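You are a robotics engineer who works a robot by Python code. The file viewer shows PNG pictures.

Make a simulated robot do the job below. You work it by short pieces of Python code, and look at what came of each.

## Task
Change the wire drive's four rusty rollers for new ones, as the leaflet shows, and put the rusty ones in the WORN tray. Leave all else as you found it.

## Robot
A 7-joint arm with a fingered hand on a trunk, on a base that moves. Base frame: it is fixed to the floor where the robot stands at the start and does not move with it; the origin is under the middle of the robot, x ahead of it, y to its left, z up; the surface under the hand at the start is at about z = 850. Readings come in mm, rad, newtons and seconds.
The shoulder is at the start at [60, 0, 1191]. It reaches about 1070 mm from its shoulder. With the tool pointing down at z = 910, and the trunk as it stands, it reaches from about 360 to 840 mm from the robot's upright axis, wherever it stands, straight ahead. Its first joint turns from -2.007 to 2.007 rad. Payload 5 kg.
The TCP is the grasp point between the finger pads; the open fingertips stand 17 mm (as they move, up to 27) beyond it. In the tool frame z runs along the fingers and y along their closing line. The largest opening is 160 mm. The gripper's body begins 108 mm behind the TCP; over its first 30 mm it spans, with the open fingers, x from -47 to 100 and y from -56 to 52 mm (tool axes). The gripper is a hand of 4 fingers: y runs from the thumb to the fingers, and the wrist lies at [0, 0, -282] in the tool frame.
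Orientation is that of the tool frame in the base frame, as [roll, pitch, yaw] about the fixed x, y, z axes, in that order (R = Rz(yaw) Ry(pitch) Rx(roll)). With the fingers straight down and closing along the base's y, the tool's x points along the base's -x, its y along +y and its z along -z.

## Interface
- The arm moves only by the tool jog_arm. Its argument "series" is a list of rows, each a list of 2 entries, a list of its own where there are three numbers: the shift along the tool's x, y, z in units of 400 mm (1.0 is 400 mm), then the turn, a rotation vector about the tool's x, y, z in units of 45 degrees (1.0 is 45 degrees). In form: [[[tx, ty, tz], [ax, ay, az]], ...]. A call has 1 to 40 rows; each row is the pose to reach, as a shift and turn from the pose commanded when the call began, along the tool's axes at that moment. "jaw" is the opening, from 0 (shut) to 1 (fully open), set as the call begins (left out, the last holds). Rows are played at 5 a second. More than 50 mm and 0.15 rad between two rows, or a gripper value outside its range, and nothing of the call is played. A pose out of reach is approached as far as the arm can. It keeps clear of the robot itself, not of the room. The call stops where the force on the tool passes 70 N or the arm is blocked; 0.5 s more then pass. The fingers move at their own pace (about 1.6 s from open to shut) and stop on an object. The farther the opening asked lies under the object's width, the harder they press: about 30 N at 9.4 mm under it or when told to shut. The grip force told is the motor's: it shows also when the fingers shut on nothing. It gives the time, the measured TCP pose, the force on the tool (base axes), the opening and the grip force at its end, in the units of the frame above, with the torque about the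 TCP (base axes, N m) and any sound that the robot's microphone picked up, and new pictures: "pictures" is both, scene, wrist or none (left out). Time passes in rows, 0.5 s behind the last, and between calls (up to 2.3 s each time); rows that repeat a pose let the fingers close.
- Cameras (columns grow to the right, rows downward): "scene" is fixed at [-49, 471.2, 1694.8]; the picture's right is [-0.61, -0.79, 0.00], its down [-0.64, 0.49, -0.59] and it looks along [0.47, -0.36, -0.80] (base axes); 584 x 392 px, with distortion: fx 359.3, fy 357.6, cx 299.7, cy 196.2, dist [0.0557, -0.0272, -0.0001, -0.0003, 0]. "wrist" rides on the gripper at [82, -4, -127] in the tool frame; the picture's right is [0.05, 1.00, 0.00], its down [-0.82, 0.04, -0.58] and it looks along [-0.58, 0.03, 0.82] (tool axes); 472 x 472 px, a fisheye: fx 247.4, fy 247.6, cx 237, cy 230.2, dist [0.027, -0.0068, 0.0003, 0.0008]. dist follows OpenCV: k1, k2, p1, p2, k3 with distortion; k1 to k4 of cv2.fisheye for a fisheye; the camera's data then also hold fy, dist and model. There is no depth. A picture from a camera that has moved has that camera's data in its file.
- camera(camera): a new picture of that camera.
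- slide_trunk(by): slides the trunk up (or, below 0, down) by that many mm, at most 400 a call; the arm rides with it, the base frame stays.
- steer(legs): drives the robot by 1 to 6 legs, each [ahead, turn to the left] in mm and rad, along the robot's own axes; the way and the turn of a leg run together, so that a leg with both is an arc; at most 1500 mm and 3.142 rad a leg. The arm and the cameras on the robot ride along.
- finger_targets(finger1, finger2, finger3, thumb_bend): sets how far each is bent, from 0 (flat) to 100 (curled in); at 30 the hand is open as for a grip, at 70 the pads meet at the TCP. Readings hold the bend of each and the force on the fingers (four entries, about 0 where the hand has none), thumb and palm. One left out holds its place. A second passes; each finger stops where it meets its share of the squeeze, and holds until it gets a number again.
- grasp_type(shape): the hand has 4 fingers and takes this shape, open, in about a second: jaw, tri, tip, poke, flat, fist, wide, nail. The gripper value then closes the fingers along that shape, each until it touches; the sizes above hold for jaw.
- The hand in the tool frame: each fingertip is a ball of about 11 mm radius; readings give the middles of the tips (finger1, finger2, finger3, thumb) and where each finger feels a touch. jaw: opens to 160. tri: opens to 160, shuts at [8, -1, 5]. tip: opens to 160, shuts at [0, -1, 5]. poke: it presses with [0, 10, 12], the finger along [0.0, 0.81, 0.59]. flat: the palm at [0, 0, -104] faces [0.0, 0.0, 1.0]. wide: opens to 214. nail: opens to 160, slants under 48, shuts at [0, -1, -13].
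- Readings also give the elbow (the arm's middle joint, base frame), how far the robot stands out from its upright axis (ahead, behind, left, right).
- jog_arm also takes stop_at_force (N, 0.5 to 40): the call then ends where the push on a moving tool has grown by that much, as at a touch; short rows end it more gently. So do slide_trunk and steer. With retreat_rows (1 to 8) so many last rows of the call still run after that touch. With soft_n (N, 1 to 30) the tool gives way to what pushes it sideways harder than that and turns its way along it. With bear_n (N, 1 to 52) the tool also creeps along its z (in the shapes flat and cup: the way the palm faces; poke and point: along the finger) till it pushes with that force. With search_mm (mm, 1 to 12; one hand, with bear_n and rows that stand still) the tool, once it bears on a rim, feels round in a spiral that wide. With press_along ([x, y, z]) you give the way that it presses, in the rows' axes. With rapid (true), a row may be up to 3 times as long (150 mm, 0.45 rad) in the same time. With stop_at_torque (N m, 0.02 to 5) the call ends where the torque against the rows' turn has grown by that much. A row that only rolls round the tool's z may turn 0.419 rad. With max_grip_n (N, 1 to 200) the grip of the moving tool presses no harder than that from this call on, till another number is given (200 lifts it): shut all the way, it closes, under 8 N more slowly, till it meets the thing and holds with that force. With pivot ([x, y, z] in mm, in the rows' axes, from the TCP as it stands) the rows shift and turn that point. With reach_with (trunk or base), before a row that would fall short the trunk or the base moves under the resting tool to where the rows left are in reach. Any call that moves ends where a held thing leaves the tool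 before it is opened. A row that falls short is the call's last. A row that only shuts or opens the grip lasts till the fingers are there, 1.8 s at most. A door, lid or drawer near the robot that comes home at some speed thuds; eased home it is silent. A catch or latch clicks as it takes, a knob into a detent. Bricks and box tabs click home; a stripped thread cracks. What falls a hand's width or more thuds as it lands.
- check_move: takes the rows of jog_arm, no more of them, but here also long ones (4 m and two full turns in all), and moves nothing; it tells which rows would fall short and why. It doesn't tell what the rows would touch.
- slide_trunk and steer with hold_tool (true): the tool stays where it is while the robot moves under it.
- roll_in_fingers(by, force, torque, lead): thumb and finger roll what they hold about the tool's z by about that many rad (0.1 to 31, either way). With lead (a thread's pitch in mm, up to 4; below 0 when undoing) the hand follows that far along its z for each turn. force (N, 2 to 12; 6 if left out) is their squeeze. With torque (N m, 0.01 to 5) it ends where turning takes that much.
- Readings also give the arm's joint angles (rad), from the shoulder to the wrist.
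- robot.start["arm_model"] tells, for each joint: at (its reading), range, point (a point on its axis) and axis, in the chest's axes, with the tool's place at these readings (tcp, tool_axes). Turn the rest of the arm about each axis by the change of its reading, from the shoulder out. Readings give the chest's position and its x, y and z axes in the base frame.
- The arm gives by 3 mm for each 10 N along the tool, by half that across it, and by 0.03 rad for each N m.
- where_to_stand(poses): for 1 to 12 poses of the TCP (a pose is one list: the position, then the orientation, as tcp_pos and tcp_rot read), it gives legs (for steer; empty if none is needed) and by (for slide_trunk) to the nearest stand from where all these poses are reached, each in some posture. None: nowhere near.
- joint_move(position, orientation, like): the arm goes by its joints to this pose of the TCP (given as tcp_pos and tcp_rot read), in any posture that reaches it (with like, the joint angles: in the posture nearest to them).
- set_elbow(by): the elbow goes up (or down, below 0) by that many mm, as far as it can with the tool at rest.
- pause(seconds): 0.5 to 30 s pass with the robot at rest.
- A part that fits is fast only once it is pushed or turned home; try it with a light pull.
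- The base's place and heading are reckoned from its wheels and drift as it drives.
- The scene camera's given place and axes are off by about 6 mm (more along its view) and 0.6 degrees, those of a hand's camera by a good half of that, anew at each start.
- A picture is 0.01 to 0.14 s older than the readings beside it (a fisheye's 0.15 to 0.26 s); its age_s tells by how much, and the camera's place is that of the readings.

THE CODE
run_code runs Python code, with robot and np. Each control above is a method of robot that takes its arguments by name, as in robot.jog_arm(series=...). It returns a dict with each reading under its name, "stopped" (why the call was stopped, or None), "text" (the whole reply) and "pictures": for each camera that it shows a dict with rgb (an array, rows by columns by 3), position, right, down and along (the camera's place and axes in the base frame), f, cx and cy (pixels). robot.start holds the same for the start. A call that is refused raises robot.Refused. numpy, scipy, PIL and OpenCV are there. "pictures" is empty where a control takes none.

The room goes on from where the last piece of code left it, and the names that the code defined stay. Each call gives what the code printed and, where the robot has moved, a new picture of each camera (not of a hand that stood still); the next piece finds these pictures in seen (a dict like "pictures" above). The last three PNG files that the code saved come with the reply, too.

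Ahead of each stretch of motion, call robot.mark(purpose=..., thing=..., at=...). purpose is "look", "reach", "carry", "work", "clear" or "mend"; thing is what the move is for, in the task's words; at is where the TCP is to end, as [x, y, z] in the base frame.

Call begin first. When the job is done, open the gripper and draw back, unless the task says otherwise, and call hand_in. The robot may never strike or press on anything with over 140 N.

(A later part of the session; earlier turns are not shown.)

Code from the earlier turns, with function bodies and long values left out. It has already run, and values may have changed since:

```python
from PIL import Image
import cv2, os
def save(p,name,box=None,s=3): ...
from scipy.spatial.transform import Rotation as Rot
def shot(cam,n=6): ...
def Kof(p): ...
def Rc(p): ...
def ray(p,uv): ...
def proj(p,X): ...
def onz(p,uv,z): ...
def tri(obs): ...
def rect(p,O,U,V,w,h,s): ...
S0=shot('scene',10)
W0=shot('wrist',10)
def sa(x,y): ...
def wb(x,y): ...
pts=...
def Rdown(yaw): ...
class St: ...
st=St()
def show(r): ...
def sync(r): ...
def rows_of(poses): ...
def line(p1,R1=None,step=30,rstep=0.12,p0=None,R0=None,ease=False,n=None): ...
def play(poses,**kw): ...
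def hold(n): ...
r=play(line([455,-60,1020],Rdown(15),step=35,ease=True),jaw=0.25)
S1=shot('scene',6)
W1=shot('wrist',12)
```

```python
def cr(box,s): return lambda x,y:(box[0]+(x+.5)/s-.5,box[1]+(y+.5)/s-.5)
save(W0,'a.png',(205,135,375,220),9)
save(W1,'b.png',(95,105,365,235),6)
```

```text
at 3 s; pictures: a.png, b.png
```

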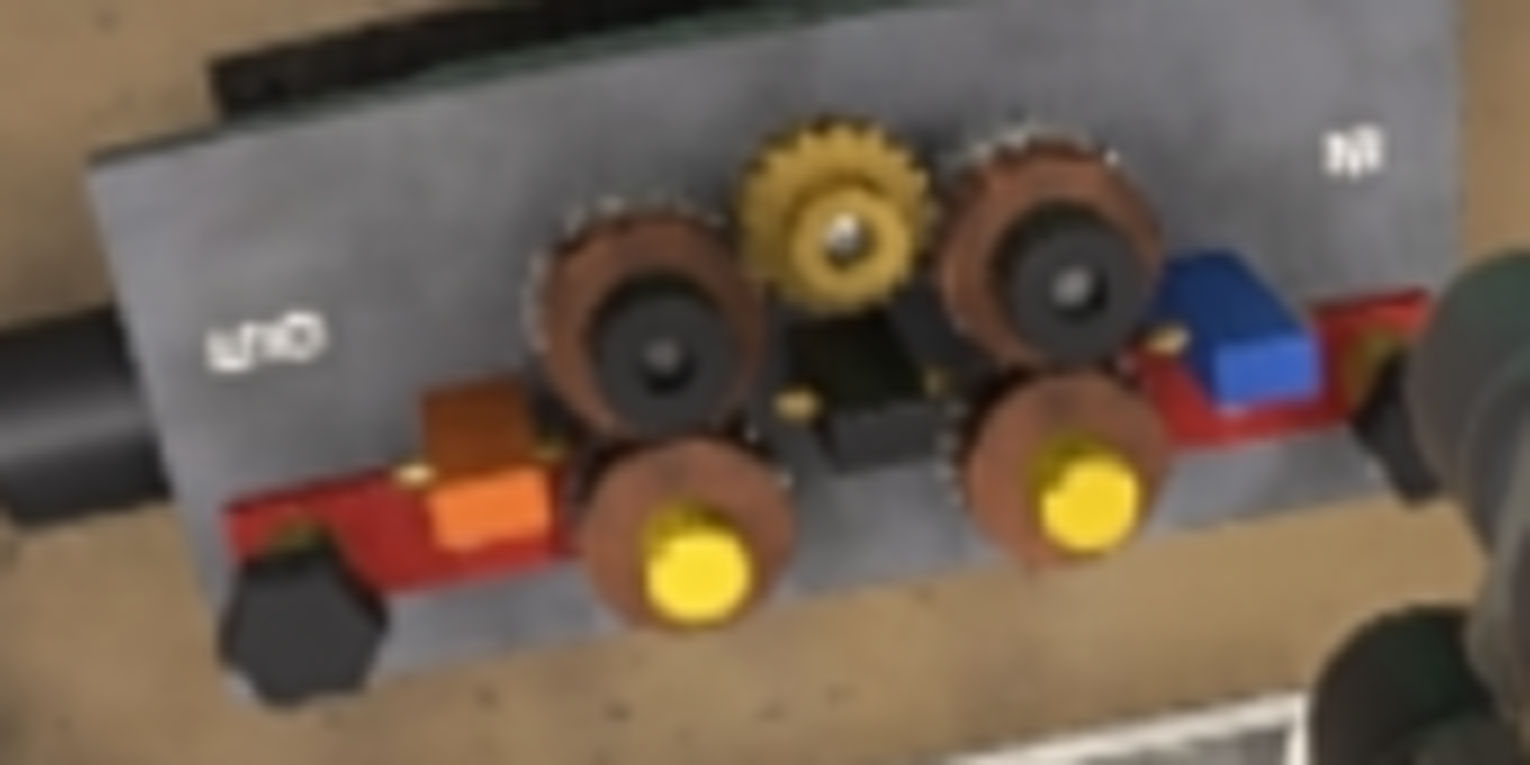

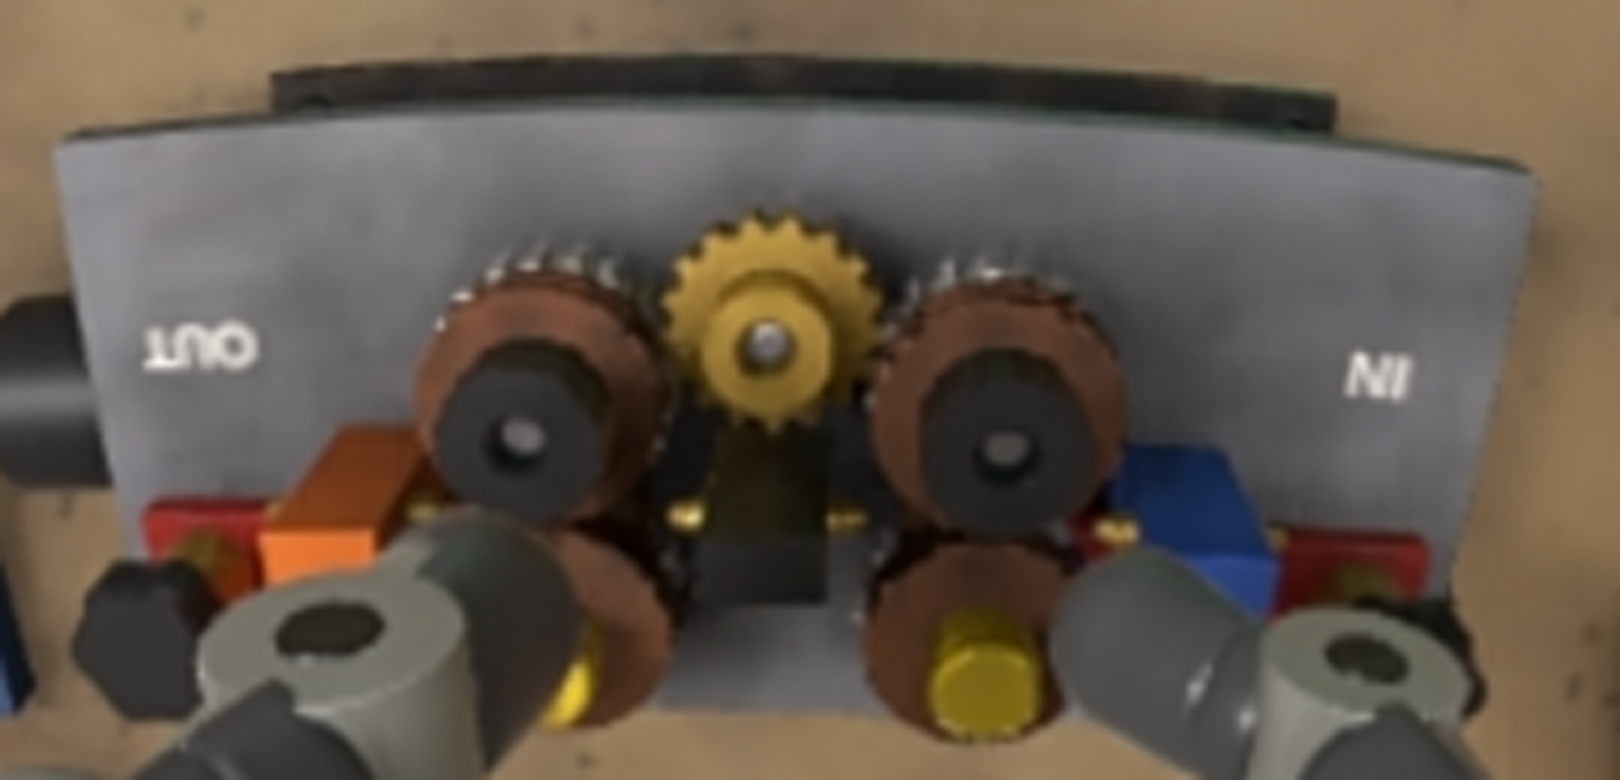

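```python
from scipy.optimize import least_squares
a0=cr((205,135),9);a1=cr((95,105),6);b1=cr((130,130),8);c0=cr((285,105),12);f1=cr((0,0),3)
V={'S0':S0,'W0':W0,'W1':W1}
OBS={
'blkOUT':{'W0':a0(664,360),'W1':b1(408,392),'S0':c0(733,369)},
'blkIN':{'W0':a0(1075,290),'W1':b1(1063,408),'S0':c0(567,541)},
'brass':{'W0':a0(848,242),'W1':b1(742,265),'S0':c0(680,513)},
'yelIN':{'W0':a0(1089,502),'W1':b1(1032,718),'S0':c0(427,467)},
'yelOUT':{'W0':a0(698,573),'S0':c0(592,299)},
'pON':{'W0':a0(88,168),'W1':a1(55,147),'S0':c0(1042,364)},
'pIN':{'W0':wb(1032,140),'W1':a1(1538,179),'S0':c0(485,990)},
'or1':{'W0':a0(428,491),'W1':b1(69,509),'S0':c0(777,246)},
'or2':{'W0':a0(546,466),'W1':b1(220,508),'S0':c0(726,292)},
'bl1':{'W0':a0(1318,336),'W1':b1(1424,545),'S0':c0(404,616)},
'ce1':{'W0':a0(838,470),'W1':b1(648,604)},
'IN':{'W0':a0(1354,152),'W1':a1(1379,376),'S0':c0(396,840)},
'OUT':{'W0':a0(266,341),'W1':a1(200,346),'S0':c0(866,342)},
'knobOUT':{'W0':a0(303,635),'S0':c0(745,162)},
'hole':{'W0':wb(88,575),'W1':f1(209,619),'S0':c0(857,67)},
'hole2':{'W0':wb(151,511),'W1':f1(251,578),'S0':c0(860,166)},
}
# table speckles by local correlation of rectified views
def rect_table(p,z=850,x0=250,x1=850,y0=-650,y1=650,s=1.0):
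    return rect(p,[x0,y0,z],[0,1,0],[1,0,0],y1-y0,x1-x0,s)
Image.fromarray(np.vstack([rect_table(W0)[:450],rect_table(W1)[:450],rect_table(S0)[:450]])).save('a.png')
def corr(p,x):
    q=dict(p); R=Rc(p); q['position']=p['position']+R@x[:3]; R2=R@Rot.from_rotvec(x[3:6]).as_matrix()
    q['right'],q['down'],q['along']=R2.T; return q
def BA(OBS,V,prt=True,prior=None):
    names=list(OBS); X0=np.array([tri([(V[v],np.array(uv)) for v,uv in OBS[n].items()])[0] for n in names])
    vs=[v for v in V if v[0]=='W']
    def cams(x):
        return {v:(corr(V[v],x[:6]) if v[0]=='S' else corr(V[v],x[6:12]+x[12+6*vs.index(v):18+6*vs.index(v)])) for v in V}
    nb=12+6*len(vs)
    def f(x):
        C=cams(x); X=x[nb:].reshape(-1,3); r=[]
        for v in V:
            idx=[i for i,n in enumerate(names) if v in OBS[n]]
            if idx: r.append(((proj(C[v],X[idx])-np.array([OBS[names[i]][v] for i in idx]))/0.35).ravel())
        r+= [x[:3]/5,x[3:6]/0.007,x[6:9]/2.5,x[9:12]/0.004,(x[12:nb].reshape(-1,6)/np.array([.3,.3,.3,.001,.001,.001])).ravel()]
        if prior: r.append(prior(dict(zip(names,X)),C))
        return np.concatenate(r)
    s=least_squares(f,np.r_[np.zeros(nb),X0.ravel()],loss='soft_l1',x_scale=np.r_[np.tile([1,1,1,.003,.003,.003],nb//6),np.ones(X0.size)])
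    C=cams(s.x); X=dict(zip(names,s.x[nb:].reshape(-1,3)))
    if prt:
        print('scene',s.x[:3],np.degrees(s.x[3:6]),'wrist',s.x[6:9],np.degrees(s.x[9:12]))
        for n in names:
            if n[0]!='_': print(n,X[n],{v:list(np.round(proj(C[v],X[n])-OBS[n][v],1)) for v in OBS[n]})
    return s.x[:6],s.x[6:12],X,C
xs,xw,X,C=BA(OBS,V)
```

```text
scene [1.23 2.37 1.2 ] [-0.21 -0.03  0.01] wrist [2.22 1.63 0.29] [-0.28 -0.08  0.16]
blkOUT [ 476.06 -102.84  947.86] {'W0': [np.float64(0.0), np.float64(0.4)], 'W1': [np.float64(0.0), np.float64(-0.1)], 'S0': [np.float64(0.0), np.float64(0.0)]}
blkIN [456.48 -32.91 948.24] {'W0': [np.float64(0.2), np.float64(0.2)], 'W1': [np.float64(-0.1), np.float64(-0.1)], 'S0': [np.float64(0.0), np.float64(0.1)]}
brass [456.53 -70.46 933.71] {'W0': [np.float64(0.1), np.float64(-0.0)], 'W1': [np.float64(-0.1), np.float64(0.1)], 'S0': [np.float64(0.1), np.float64(0.2)]}
yelIN [495.64 -22.15 948.69] {'W0': [np.float64(-0.1), np.float64(-0.1)], 'W1': [np.float64(0.0), np.float64(0.1)], 'S0': [np.float64(-0.0), np.float64(-0.0)]}
yelOUT [515.71 -91.58 948.  ] {'W0': [np.float64(0.0), np.float64(0.0)], 'S0': [np.float64(0.0), np.float64(0.0)]}
pON [ 462.27 -203.73  902.05] {'W0': [np.float64(-0.1), np.float64(0.4)], 'W1': [np.float64(0.2), np.float64(-0.2)], 'S0': [np.float64(0.1), np.float64(-0.4)]}
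pIN [391.44  46.84 905.29] {'W0': [np.float64(0.1), np.float64(0.0)], 'W1': [np.float64(-0.1), np.float64(-0.2)], 'S0': [np.float64(-0.9), np.float64(-0.2)]}
or1 [ 502.78 -140.76  946.81] {'W0': [np.float64(0.1), np.float64(-0.1)], 'W1': [np.float64(-0.1), np.float64(0.1)], 'S0': [np.float64(-0.1), np.float64(0.1)]}
or2 [ 496.47 -121.48  948.3 ] {'W0': [np.float64(-0.3), np.float64(0.1)], 'W1': [np.float64(0.3), np.float64(0.0)], 'S0': [np.float64(0.8), np.float64(-0.2)]}
bl1 [458.82  13.22 949.62] {'W0': [np.float64(-0.4), np.float64(-0.2)], 'W1': [np.float64(0.1), np.float64(0.4)], 'S0': [np.float64(0.5), np.float64(0.4)]}
ce1 [492.46 -70.41 951.56] {'W0': [np.float64(0.1), np.float64(0.2)], 'W1': [np.float64(-0.0), np.float64(-0.1)]}
IN [435.57  34.45 907.69] {'W0': [np.float64(-0.0), np.float64(-0.2)], 'W1': [np.float64(-0.0), np.float64(0.1)], 'S0': [np.float64(-0.1), np.float64(-0.1)]}
OUT [ 493.47 -169.66  904.6 ] {'W0': [np.float64(0.0), np.float64(-0.1)], 'W1': [np.float64(-0.1), np.float64(0.0)], 'S0': [np.float64(-0.1), np.float64(0.0)]}
knobOUT [ 536.02 -160.87  940.95] {'W0': [np.float64(-0.0), np.float64(-0.1)], 'S0': [np.float64(-0.1), np.float64(-0.1)]}
hole [ 614.3  -286.84  853.63] {'W0': [np.float64(0.0), np.float64(0.0)], 'W1': [np.float64(-0.1), np.float64(-0.1)], 'S0': [np.float64(-0.1), np.float64(0.0)]}
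hole2 [ 581.08 -257.33  855.12] {'W0': [np.float64(0.0), np.float64(-0.1)], 'W1': [np.float64(-0.0), np.float64(0.1)], 'S0': [np.float64(-0.0), np.float64(0.1)]}
at 3 s; pictures: a.png
```

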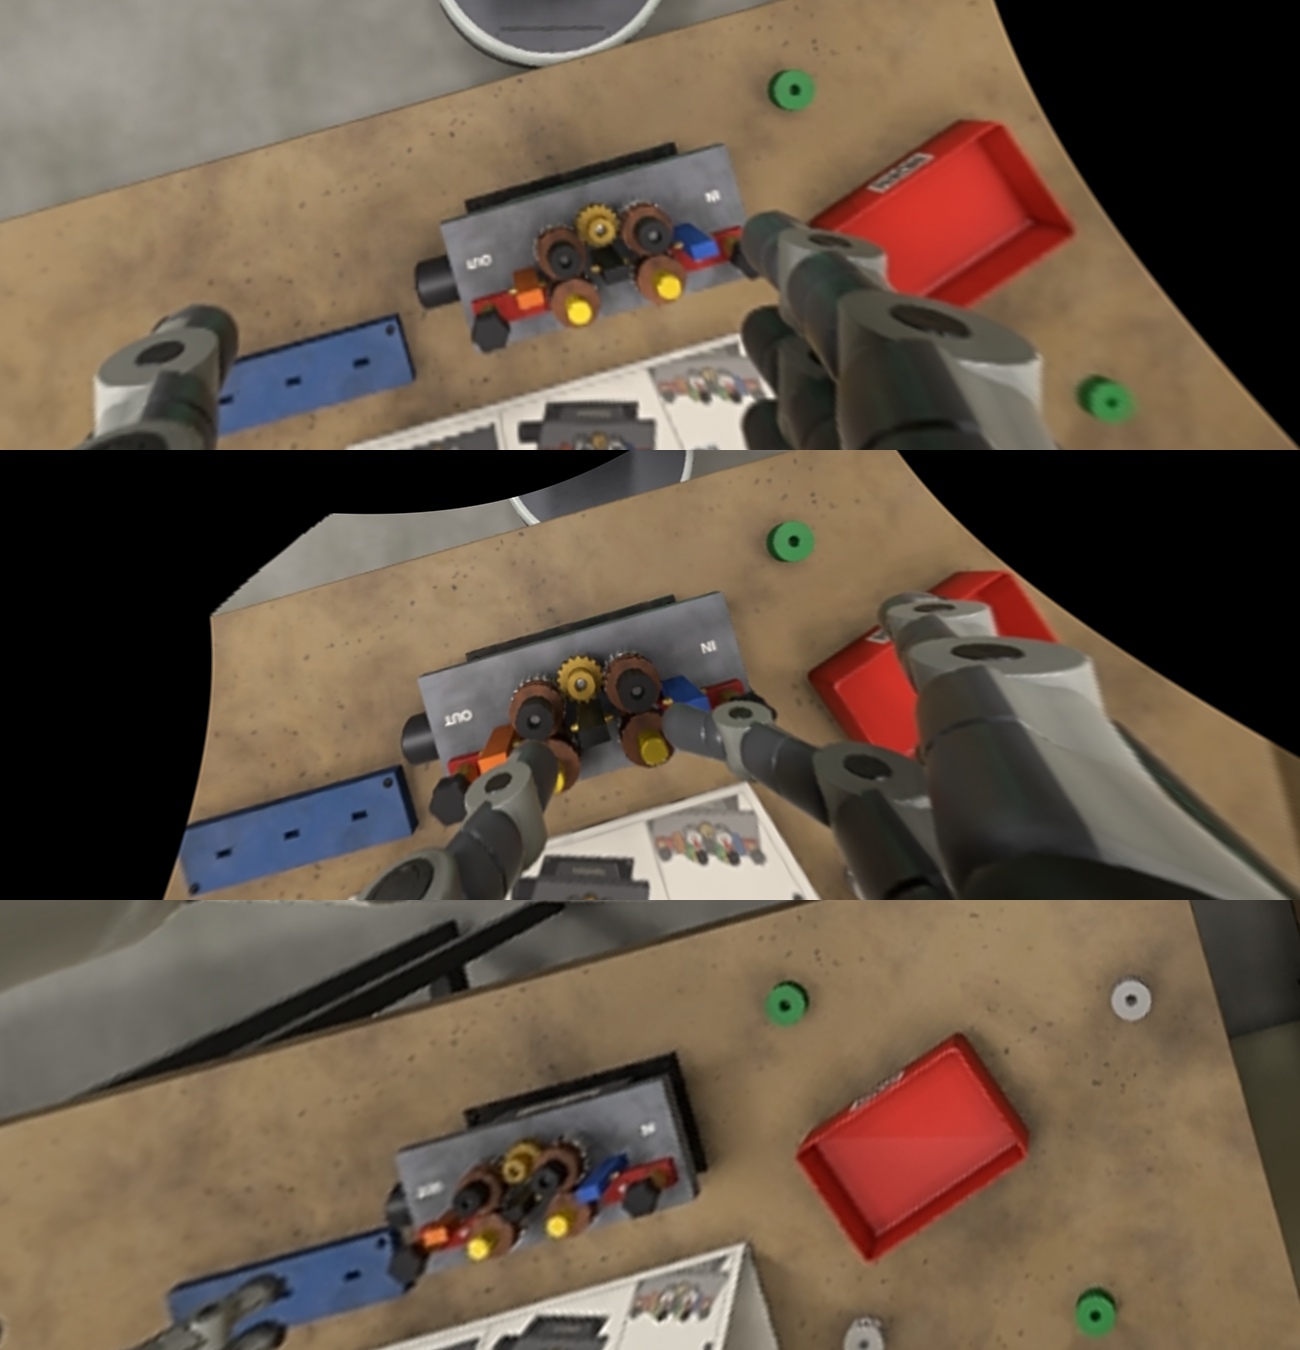

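```python
def gray(im): return cv2.cvtColor(im,cv2.COLOR_RGB2GRAY).astype(np.float32)
def hp(g): return cv2.GaussianBlur(g,(0,0),1.0)-cv2.GaussianBlur(g,(0,0),8)
def tablemask(im):
    h=cv2.cvtColor(im,cv2.COLOR_RGB2HSV); m=((h[...,0]>8)&(h[...,0]<22)&(h[...,1]>45)&(h[...,1]<150)&(h[...,2]>60)).astype(np.uint8)
    return cv2.morphologyEx(m,cv2.MORPH_CLOSE,np.ones((5,5)))
def speck(V,C,z=848,half=22,srch=7,thr=0.6,stepg=45):
    x0,y0=200,-650
    R={v:rect(C[v],[x0,y0,z],[0,1,0],[1,0,0],1300,650,1) for v in V}
    G={v:hp(gray(R[v])) for v in V}; M={v:tablemask(R[v]) for v in V}
    out={}
    for i in range(40,610,stepg):
        for j in range(40,1260,stepg):
            P=np.array([x0+i,y0+j,z],float)
            ok=[v for v in V if M[v][i-half-srch:i+half+srch+1,j-half-srch:j+half+srch+1].min()>0]
            if len(ok)<2: continue
            res={v:np.linalg.norm(proj(C[v],P+[1,0,0])-proj(C[v],P))*np.linalg.norm(proj(C[v],P+[0,1,0])-proj(C[v],P)) for v in ok}
            ok=[v for v in ok if res[v]>0.08]
            if len(ok)<2: continue
            ref=max(ok,key=res.get); T=G[ref][i-half:i+half+1,j-half:j+half+1]
            if T.std()<1.0: continue
            o={ref:tuple(proj(C[ref],P))}
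            for v in ok:
                if v==ref: continue
                m=cv2.matchTemplate(G[v][i-half-srch:i+half+srch+1,j-half-srch:j+half+srch+1],T,cv2.TM_CCOEFF_NORMED)
                a,b=np.unravel_index(m.argmax(),m.shape)
                if m.max()<thr or min(a,b)==0 or max(a,b)==2*srch: continue
                da=(m[a-1,b]-m[a+1,b])/(2*(m[a-1,b]-2*m[a,b]+m[a+1,b])); db=(m[a,b-1]-m[a,b+1])/(2*(m[a,b-1]-2*m[a,b]+m[a,b+1]))
                o[v]=tuple(proj(C[v],P+[a+da-srch,b+db-srch,0]))
            if len(o)>1: out['_t%d_%d'%(i,j)]=o
    return out
T=speck(V,C,thr=0.7); print(len(T))
def prior(X,C):
    z=np.array([X[n][2] for n in X if n.startswith('_t')])
    return np.r_[(z-z.mean())/0.2,(z.mean()-850)/5,(X['blkIN'][2]-X['blkOUT'][2])/.2,(X['yelIN'][2]-X['yelOUT'][2])/.2,(X['IN'][2]-X['OUT'][2])/.2]
xs,xw,X,C=BA({**OBS,**T},V,prior=prior)
print(np.mean([X[n][2] for n in T]))
def sphere_outline(p,c,r):
    d=c-p['position'];L=np.linalg.norm(d);d/=L;e1=np.cross(d,[0.3,0.2,1]);e1/=np.linalg.norm(e1);e2=np.cross(d,e1);t=np.linspace(0,2*np.pi,60)
    return c-d*r*r/L+r*np.sqrt(1-(r/L)**2)*(np.outer(np.cos(t),e1)+np.outer(np.sin(t),e2))
def circ(c,r): t=np.linspace(0,2*np.pi,60); return np.array(c)+r*np.c_[np.cos(t),np.sin(t),0*t]
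def overlay(p,curves,name,box,s,col=(0,255,255),gain=1.0):
    im=cv2.resize(p['rgb'][box[1]:box[3],box[0]:box[2]],None,fx=s,fy=s,interpolation=cv2.INTER_CUBIC)
    if gain!=1: im=(255*(im/255.)**(1/gain)).astype(np.uint8)
    for c in curves:
        uv=(proj(p,c)-box[:2]+.5)*s-.5
        cv2.polylines(im,[np.round(uv*16).astype(np.int32)],False,col,1,cv2.LINE_AA,4)
    if name: Image.fromarray(im).save(name)
    return im
def tipsw(r): return np.array(r['tcp_pos'])+Rot.from_euler('xyz',r['tcp_rot']).apply(r['fingertips'])
r1=st.last
overlay(C['W1'],[sphere_outline(C['W1'],c,11) for c in tipsw(r1)],'a.png',(140,160,472,260),5,gain=1.4)
overlay(C['S0'],[sphere_outline(C['S0'],c,11) for c in tipsw(robot.start)],'b.png',(340,40,430,110),12)
overlay(C['W0'],[sphere_outline(C['W0'],c,11) for c in tipsw(robot.start)],'c.png',(70,150,420,290),4,gain=1.4)
```

```text
24
scene [ 0.13  7.69 -7.08] [-0.01  0.15 -0.11] wrist [ 2.97 -0.24 -1.18] [-0.31 -0.51  0.01]
blkOUT [ 474.04 -104.93  948.38] {'W0': [np.float64(-0.0), np.float64(0.4)], 'W1': [np.float64(0.0), np.float64(-0.2)], 'S0': [np.float64(-0.0), np.float64(0.1)]}
blkIN [454.56 -34.97 948.37] {'W0': [np.float64(0.2), np.float64(0.2)], 'W1': [np.float64(-0.1), np.float64(-0.1)], 'S0': [np.float64(0.1), np.float64(0.0)]}
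brass [454.6  -72.61 933.99] {'W0': [np.float64(0.1), np.float64(-0.0)], 'W1': [np.float64(-0.1), np.float64(0.0)], 'S0': [np.float64(0.1), np.float64(0.1)]}
yelIN [493.94 -24.2  948.45] {'W0': [np.float64(-0.1), np.float64(-0.1)], 'W1': [np.float64(0.0), np.float64(0.1)], 'S0': [np.float64(0.1), np.float64(-0.0)]}
yelOUT [513.7  -93.69 948.46] {'W0': [np.float64(-0.0), np.float64(0.1)], 'S0': [np.float64(0.1), np.float64(0.1)]}
pON [ 459.69 -205.72  904.4 ] {'W0': [np.float64(-0.1), np.float64(0.4)], 'W1': [np.float64(0.2), np.float64(-0.3)], 'S0': [np.float64(-0.1), np.float64(-0.5)]}
pIN [390.02  45.22 903.29] {'W0': [np.float64(0.2), np.float64(-0.0)], 'W1': [np.float64(-0.1), np.float64(-0.2)], 'S0': [np.float64(-1.1), np.float64(-0.2)]}
or1 [ 500.34 -142.78  948.29] {'W0': [np.float64(0.1), np.float64(-0.1)], 'W1': [np.float64(-0.1), np.float64(0.0)], 'S0': [np.float64(-0.1), np.float64(0.2)]}
or2 [ 494.09 -123.53  949.6 ] {'W0': [np.float64(-0.3), np.float64(0.1)], 'W1': [np.float64(0.3), np.float64(0.0)], 'S0': [np.float64(0.8), np.float64(-0.2)]}
bl1 [457.24  11.39 948.78] {'W0': [np.float64(-0.3), np.float64(-0.2)], 'W1': [np.float64(0.1), np.float64(0.4)], 'S0': [np.float64(0.5), np.float64(0.4)]}
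ce1 [490.43 -72.51 952.04] {'W0': [np.float64(0.1), np.float64(0.3)], 'W1': [np.float64(-0.0), np.float64(-0.1)]}
IN [434.16  32.51 906.27] {'W0': [np.float64(0.0), np.float64(-0.2)], 'W1': [np.float64(-0.0), np.float64(0.0)], 'S0': [np.float64(-0.1), np.float64(-0.1)]}
OUT [ 491.11 -171.93  906.28] {'W0': [np.float64(-0.0), np.float64(-0.1)], 'W1': [np.float64(-0.0), np.float64(-0.0)], 'S0': [np.float64(-0.2), np.float64(-0.0)]}
knobOUT [ 533.43 -162.91  942.68] {'W0': [np.float64(-0.0), np.float64(-0.0)], 'S0': [np.float64(-0.0), np.float64(-0.0)]}
hole [ 610.9  -288.97  857.44] {'W0': [np.float64(0.0), np.float64(0.1)], 'W1': [np.float64(0.0), np.float64(-0.1)], 'S0': [np.float64(0.0), np.float64(-0.0)]}
hole2 [ 578.01 -259.62  858.42] {'W0': [np.float64(-0.0), np.float64(-0.0)], 'W1': [np.float64(0.0), np.float64(0.0)], 'S0': [np.float64(0.0), np.float64(-0.0)]}
843.4961817781281
at 3 s; pictures: a.png, b.png, c.png
```

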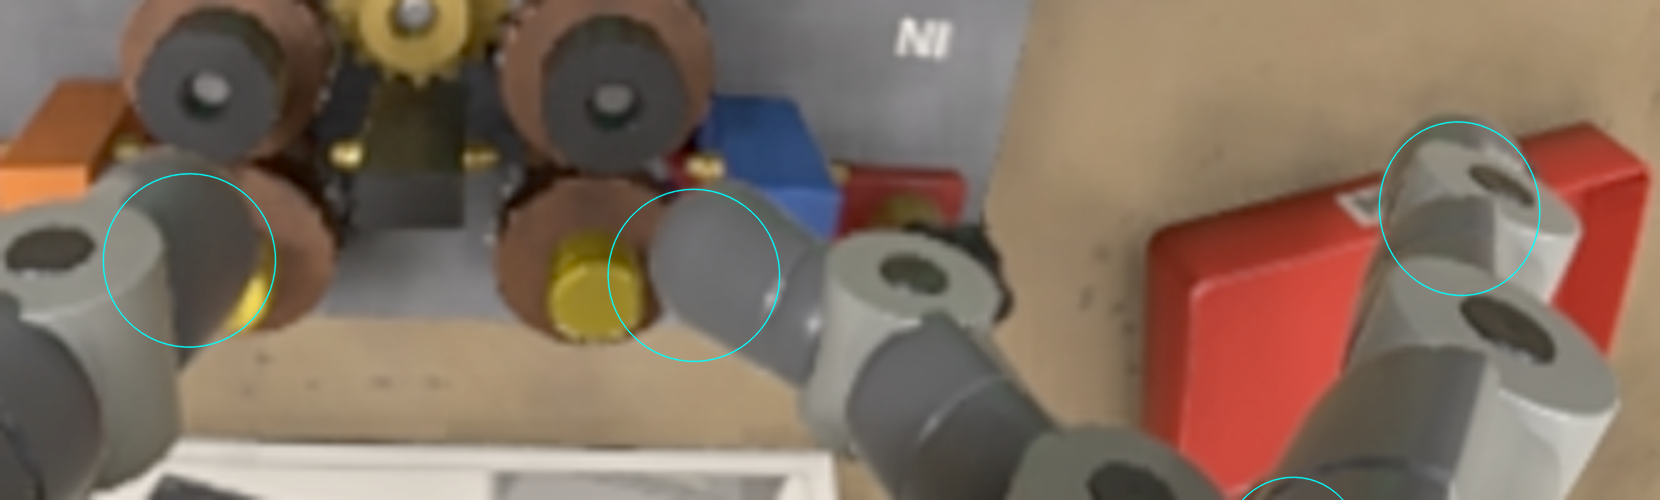

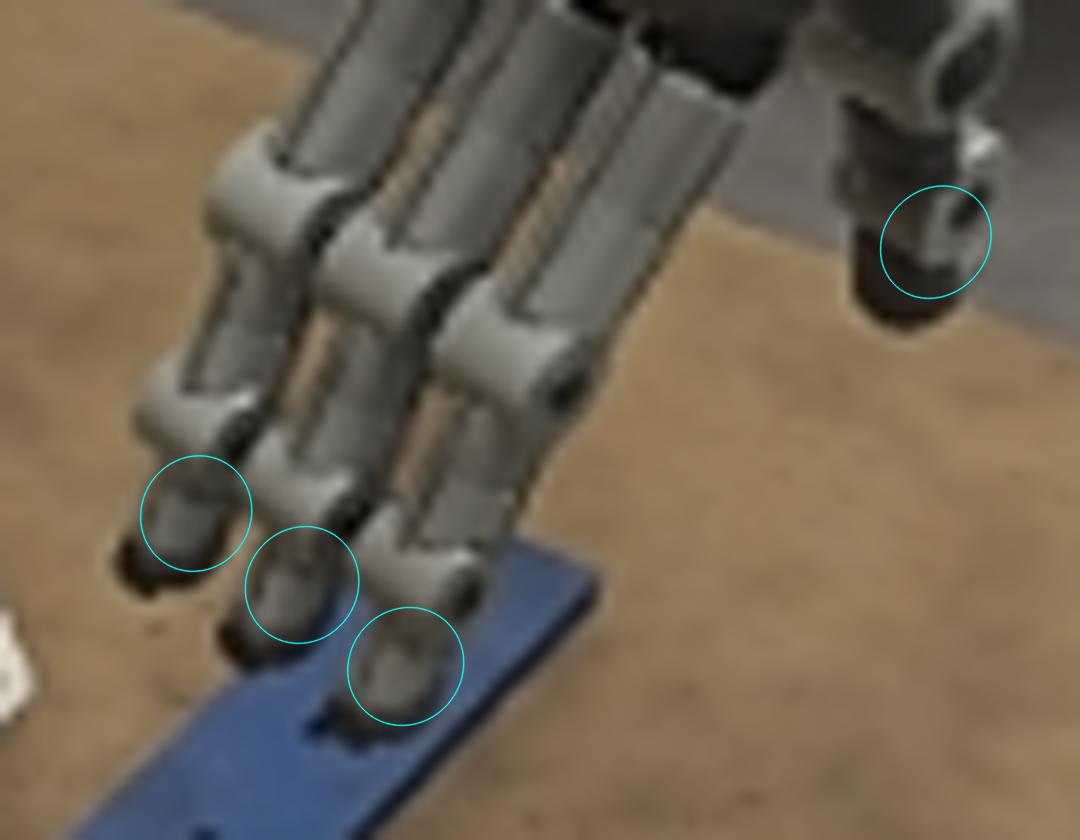

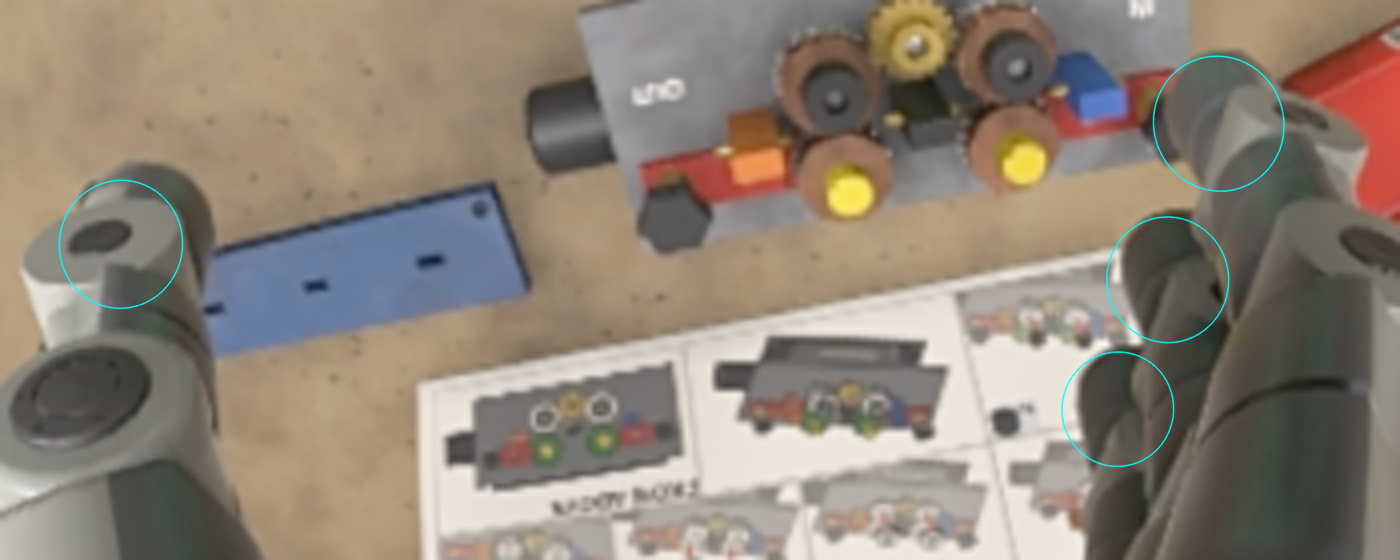

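```python
rr=robot.camera(camera='wrist'); print(rr['text'])
def driveframe(X):
    O=(X['blkIN']+X['blkOUT'])/2; u=X['blkOUT']-X['blkIN']+X['yelOUT']-X['yelIN']; u[2]=0; u/=np.linalg.norm(u); v=np.array([-u[1],u[0],0]); O=O.copy(); O[2]=0
    return O,u,v
O,u,v=driveframe(X); print(O,u,v,np.degrees(np.arctan2(v[1],v[0])))
for n in OBS: print(n,np.array([(X[n]-O)@u,(X[n]-O)@v,X[n][2]]))
def D(a,b,z): return O+a*u+b*v+np.array([0,0,z])
def topview(p,z,s=7,w=190,h=100,gain=1.5,a0=None,b0=70):
    a0=-w/2 if a0 is None else a0
    im=rect(p,D(a0,b0,z),u,-v,w,h,s); im=(255*(im/255.)**(1/gain)).astype(np.uint8)
    for a in range(-200,201,10):
        for b in range(-100,101,10): cv2.circle(im,(int((a-a0)*s),int((b0-b)*s)),2 if (a==0 or b==0) else 1,(0,255,255),-1)
    return im
Image.fromarray(np.vstack([topview(C['W1'],949),topview(C['W0'],949)])).save('a.png')
Image.fromarray(np.vstack([topview(C['W1'],934),topview(C['W0'],934)])).save('b.png')
Image.fromarray(np.vstack([topview(C['S0'],949),topview(C['S0'],934)])).save('c.png')
```

```text
taken
[464.3  -69.95   0.  ] [ 0.27 -0.96  0.  ] [0.96 0.27 0.  ] 15.719246368417839
blkOUT [ 36.31  -0.1  948.38]
blkIN [-36.31   0.1  948.37]
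brass [ -0.07 -10.06 933.99]
yelIN [-36.01  40.92 948.45]
yelOUT [ 36.23  41.12 948.46]
pON [129.44 -41.23 904.4 ]
pIN [-130.99  -40.3   903.29]
or1 [ 79.87  14.96 948.29]
or2 [ 59.65  14.15 949.6 ]
bl1 [-80.21  15.24 948.78]
ce1 [  9.54  24.46 952.04]
IN [-106.79   -1.26  906.27]
OUT [105.43  -1.83 906.28]
knobOUT [108.21  41.35 942.68]
hole [250.55  81.78 857.44]
hole2 [213.38  58.07 858.42]
at 3 s; pictures: a.png, b.png, c.png
```

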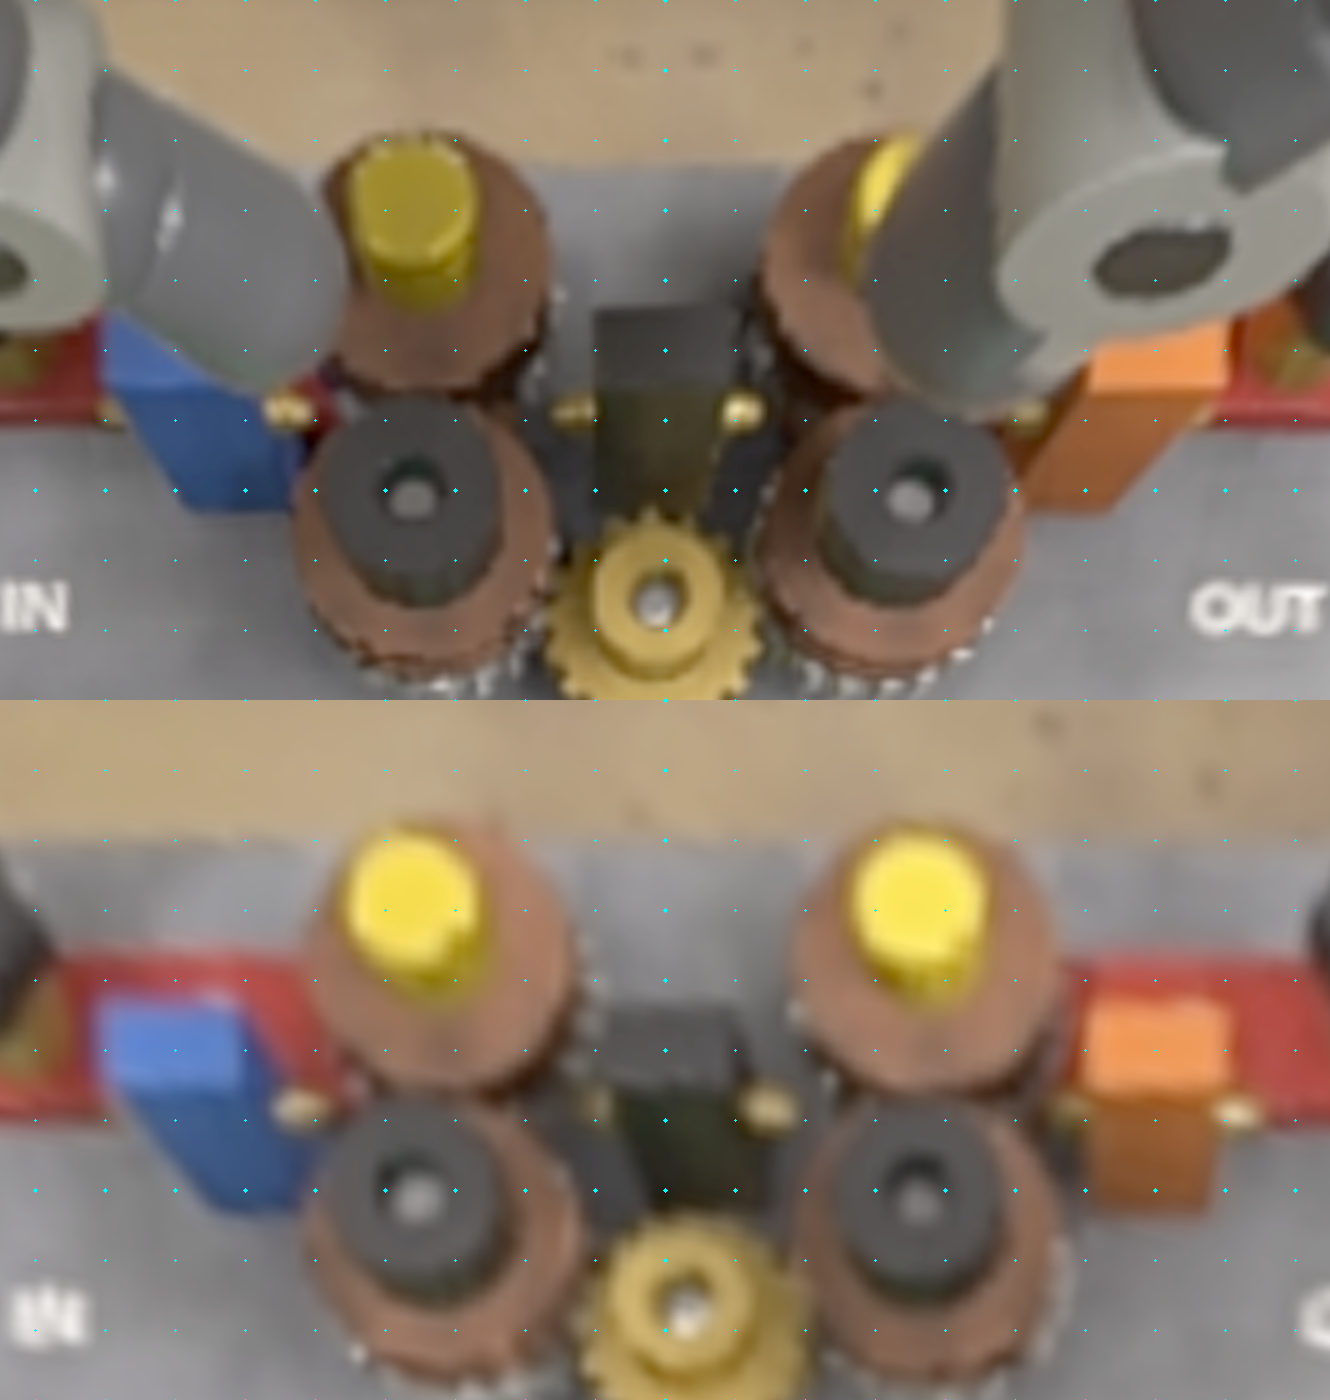

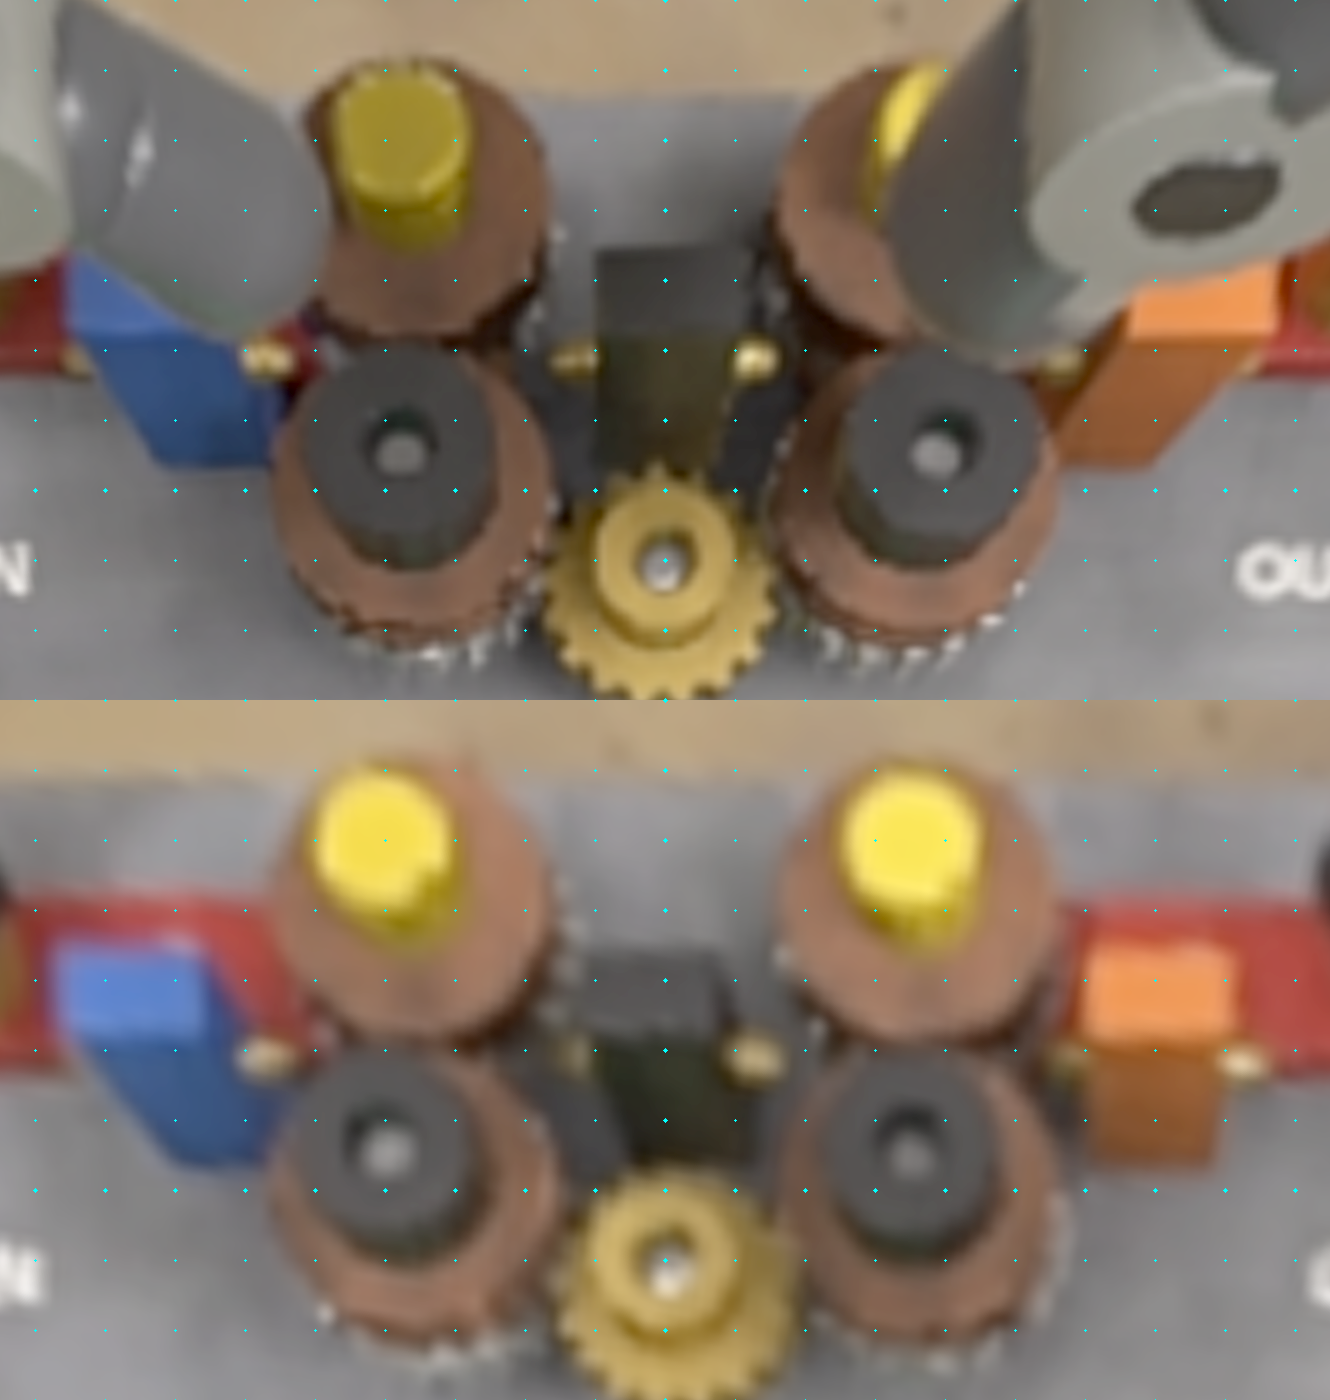

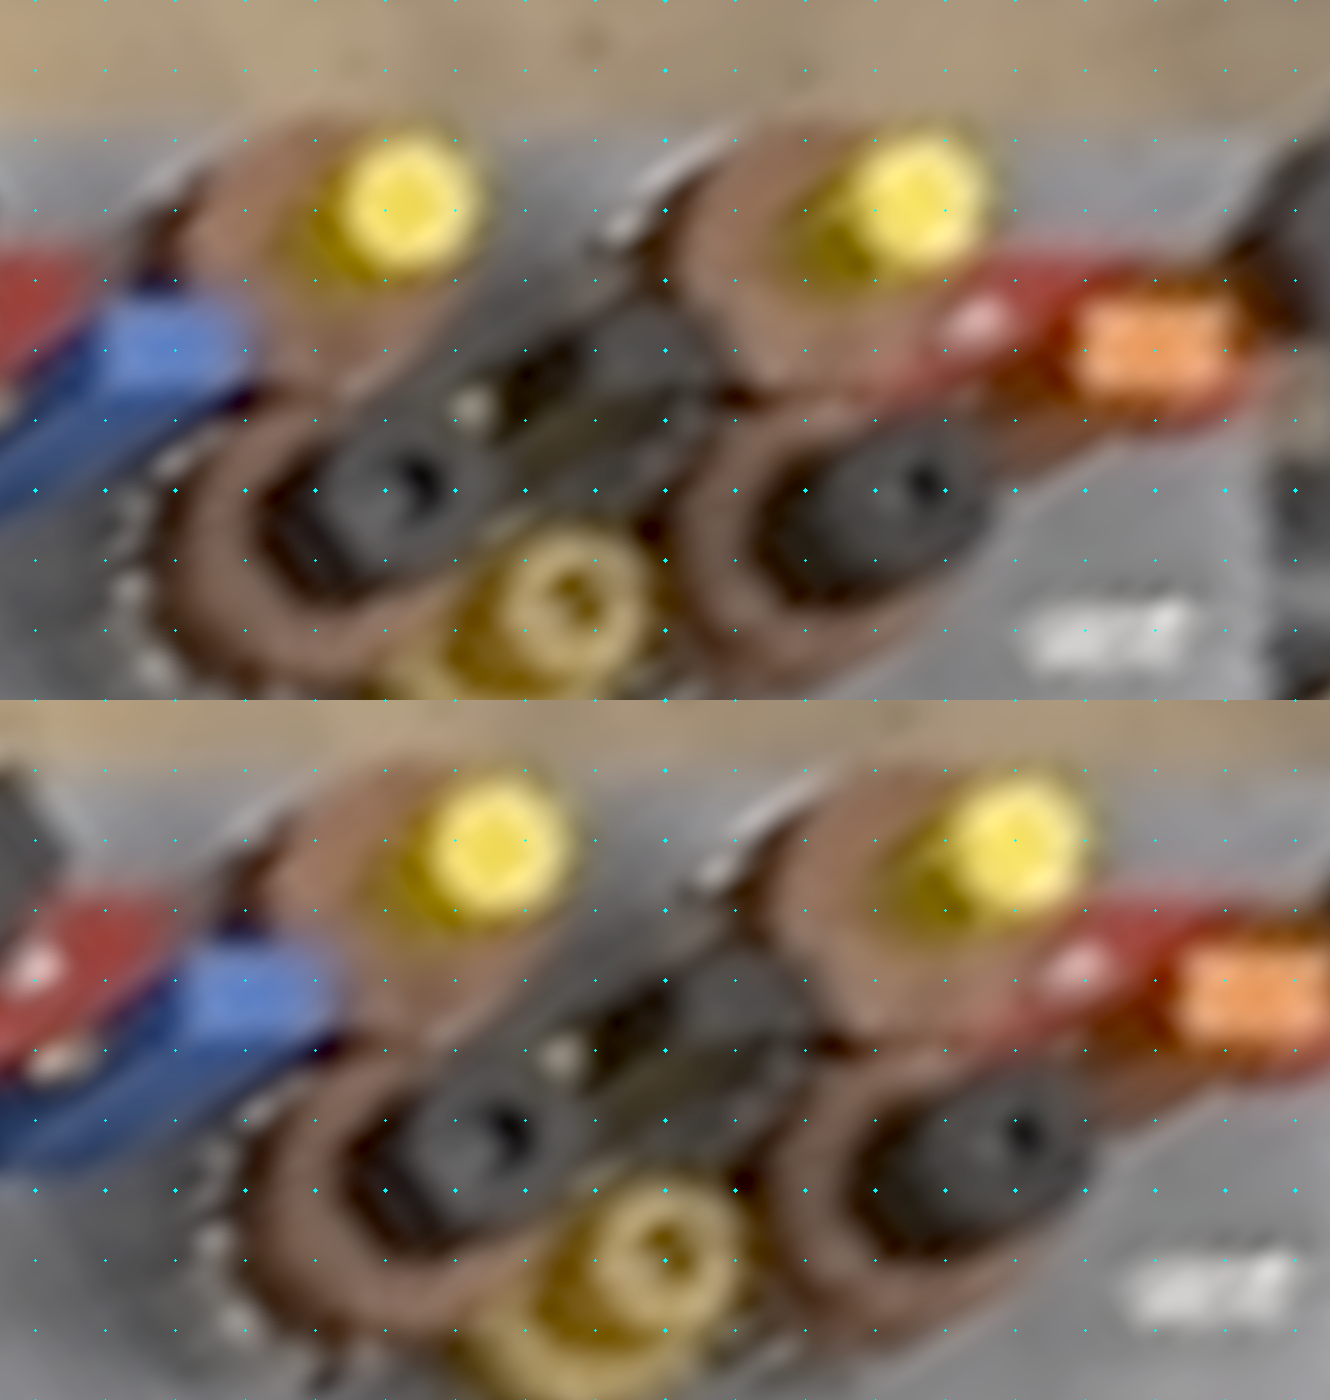

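```python
def toolcam(p,r,x=None):
    q=corr(p,xw if x is None else x); R=Rot.from_euler('xyz',r['tcp_rot']); q=dict(q)
    q['position']=R.inv().apply(q['position']-r['tcp_pos'])
    for k in('right','down','along'): q[k]=R.inv().apply(q[k])
    return q
t1=toolcam(W1,r1,np.zeros(6)); t0=toolcam(W0,robot.start,np.zeros(6))
print(t1['position'],t0['position'],t1['along'],t0['along'])
def onx(p,uv,x):
    d=ray(p,uv); return p['position']+d*((x-p['position'][0])/d[0])
for n,uv in {'f_k1':(968,645),'f_k2':(1098,775),'t_k1':(450,628),'t_k2':(278,742)}.items(): print(n,onx(t1,f1(*uv),12))
g=lambda im:(255*(im/255.)**(1/1.5)).astype(np.uint8)
save(g(W1['rgb']),'a.png',(120,170,350,265),7)
save(g(W0['rgb']),'b.png',(330,150,420,280),10)
save(g(W0['rgb']),'c.png',(65,175,145,260),10)
```

```text
[  80.5    -3.84 -126.86] [  81.6    -3.41 -127.2 ] [-0.58  0.03  0.82] [-0.58  0.03  0.82]
f_k1 [ 12.    48.29 -11.38]
f_k2 [ 12.    59.97 -48.31]
t_k1 [ 12.   -48.53 -13.24]
t_k2 [ 12.   -67.23 -48.18]
at 3 s; pictures: a.png, b.png, c.png
```

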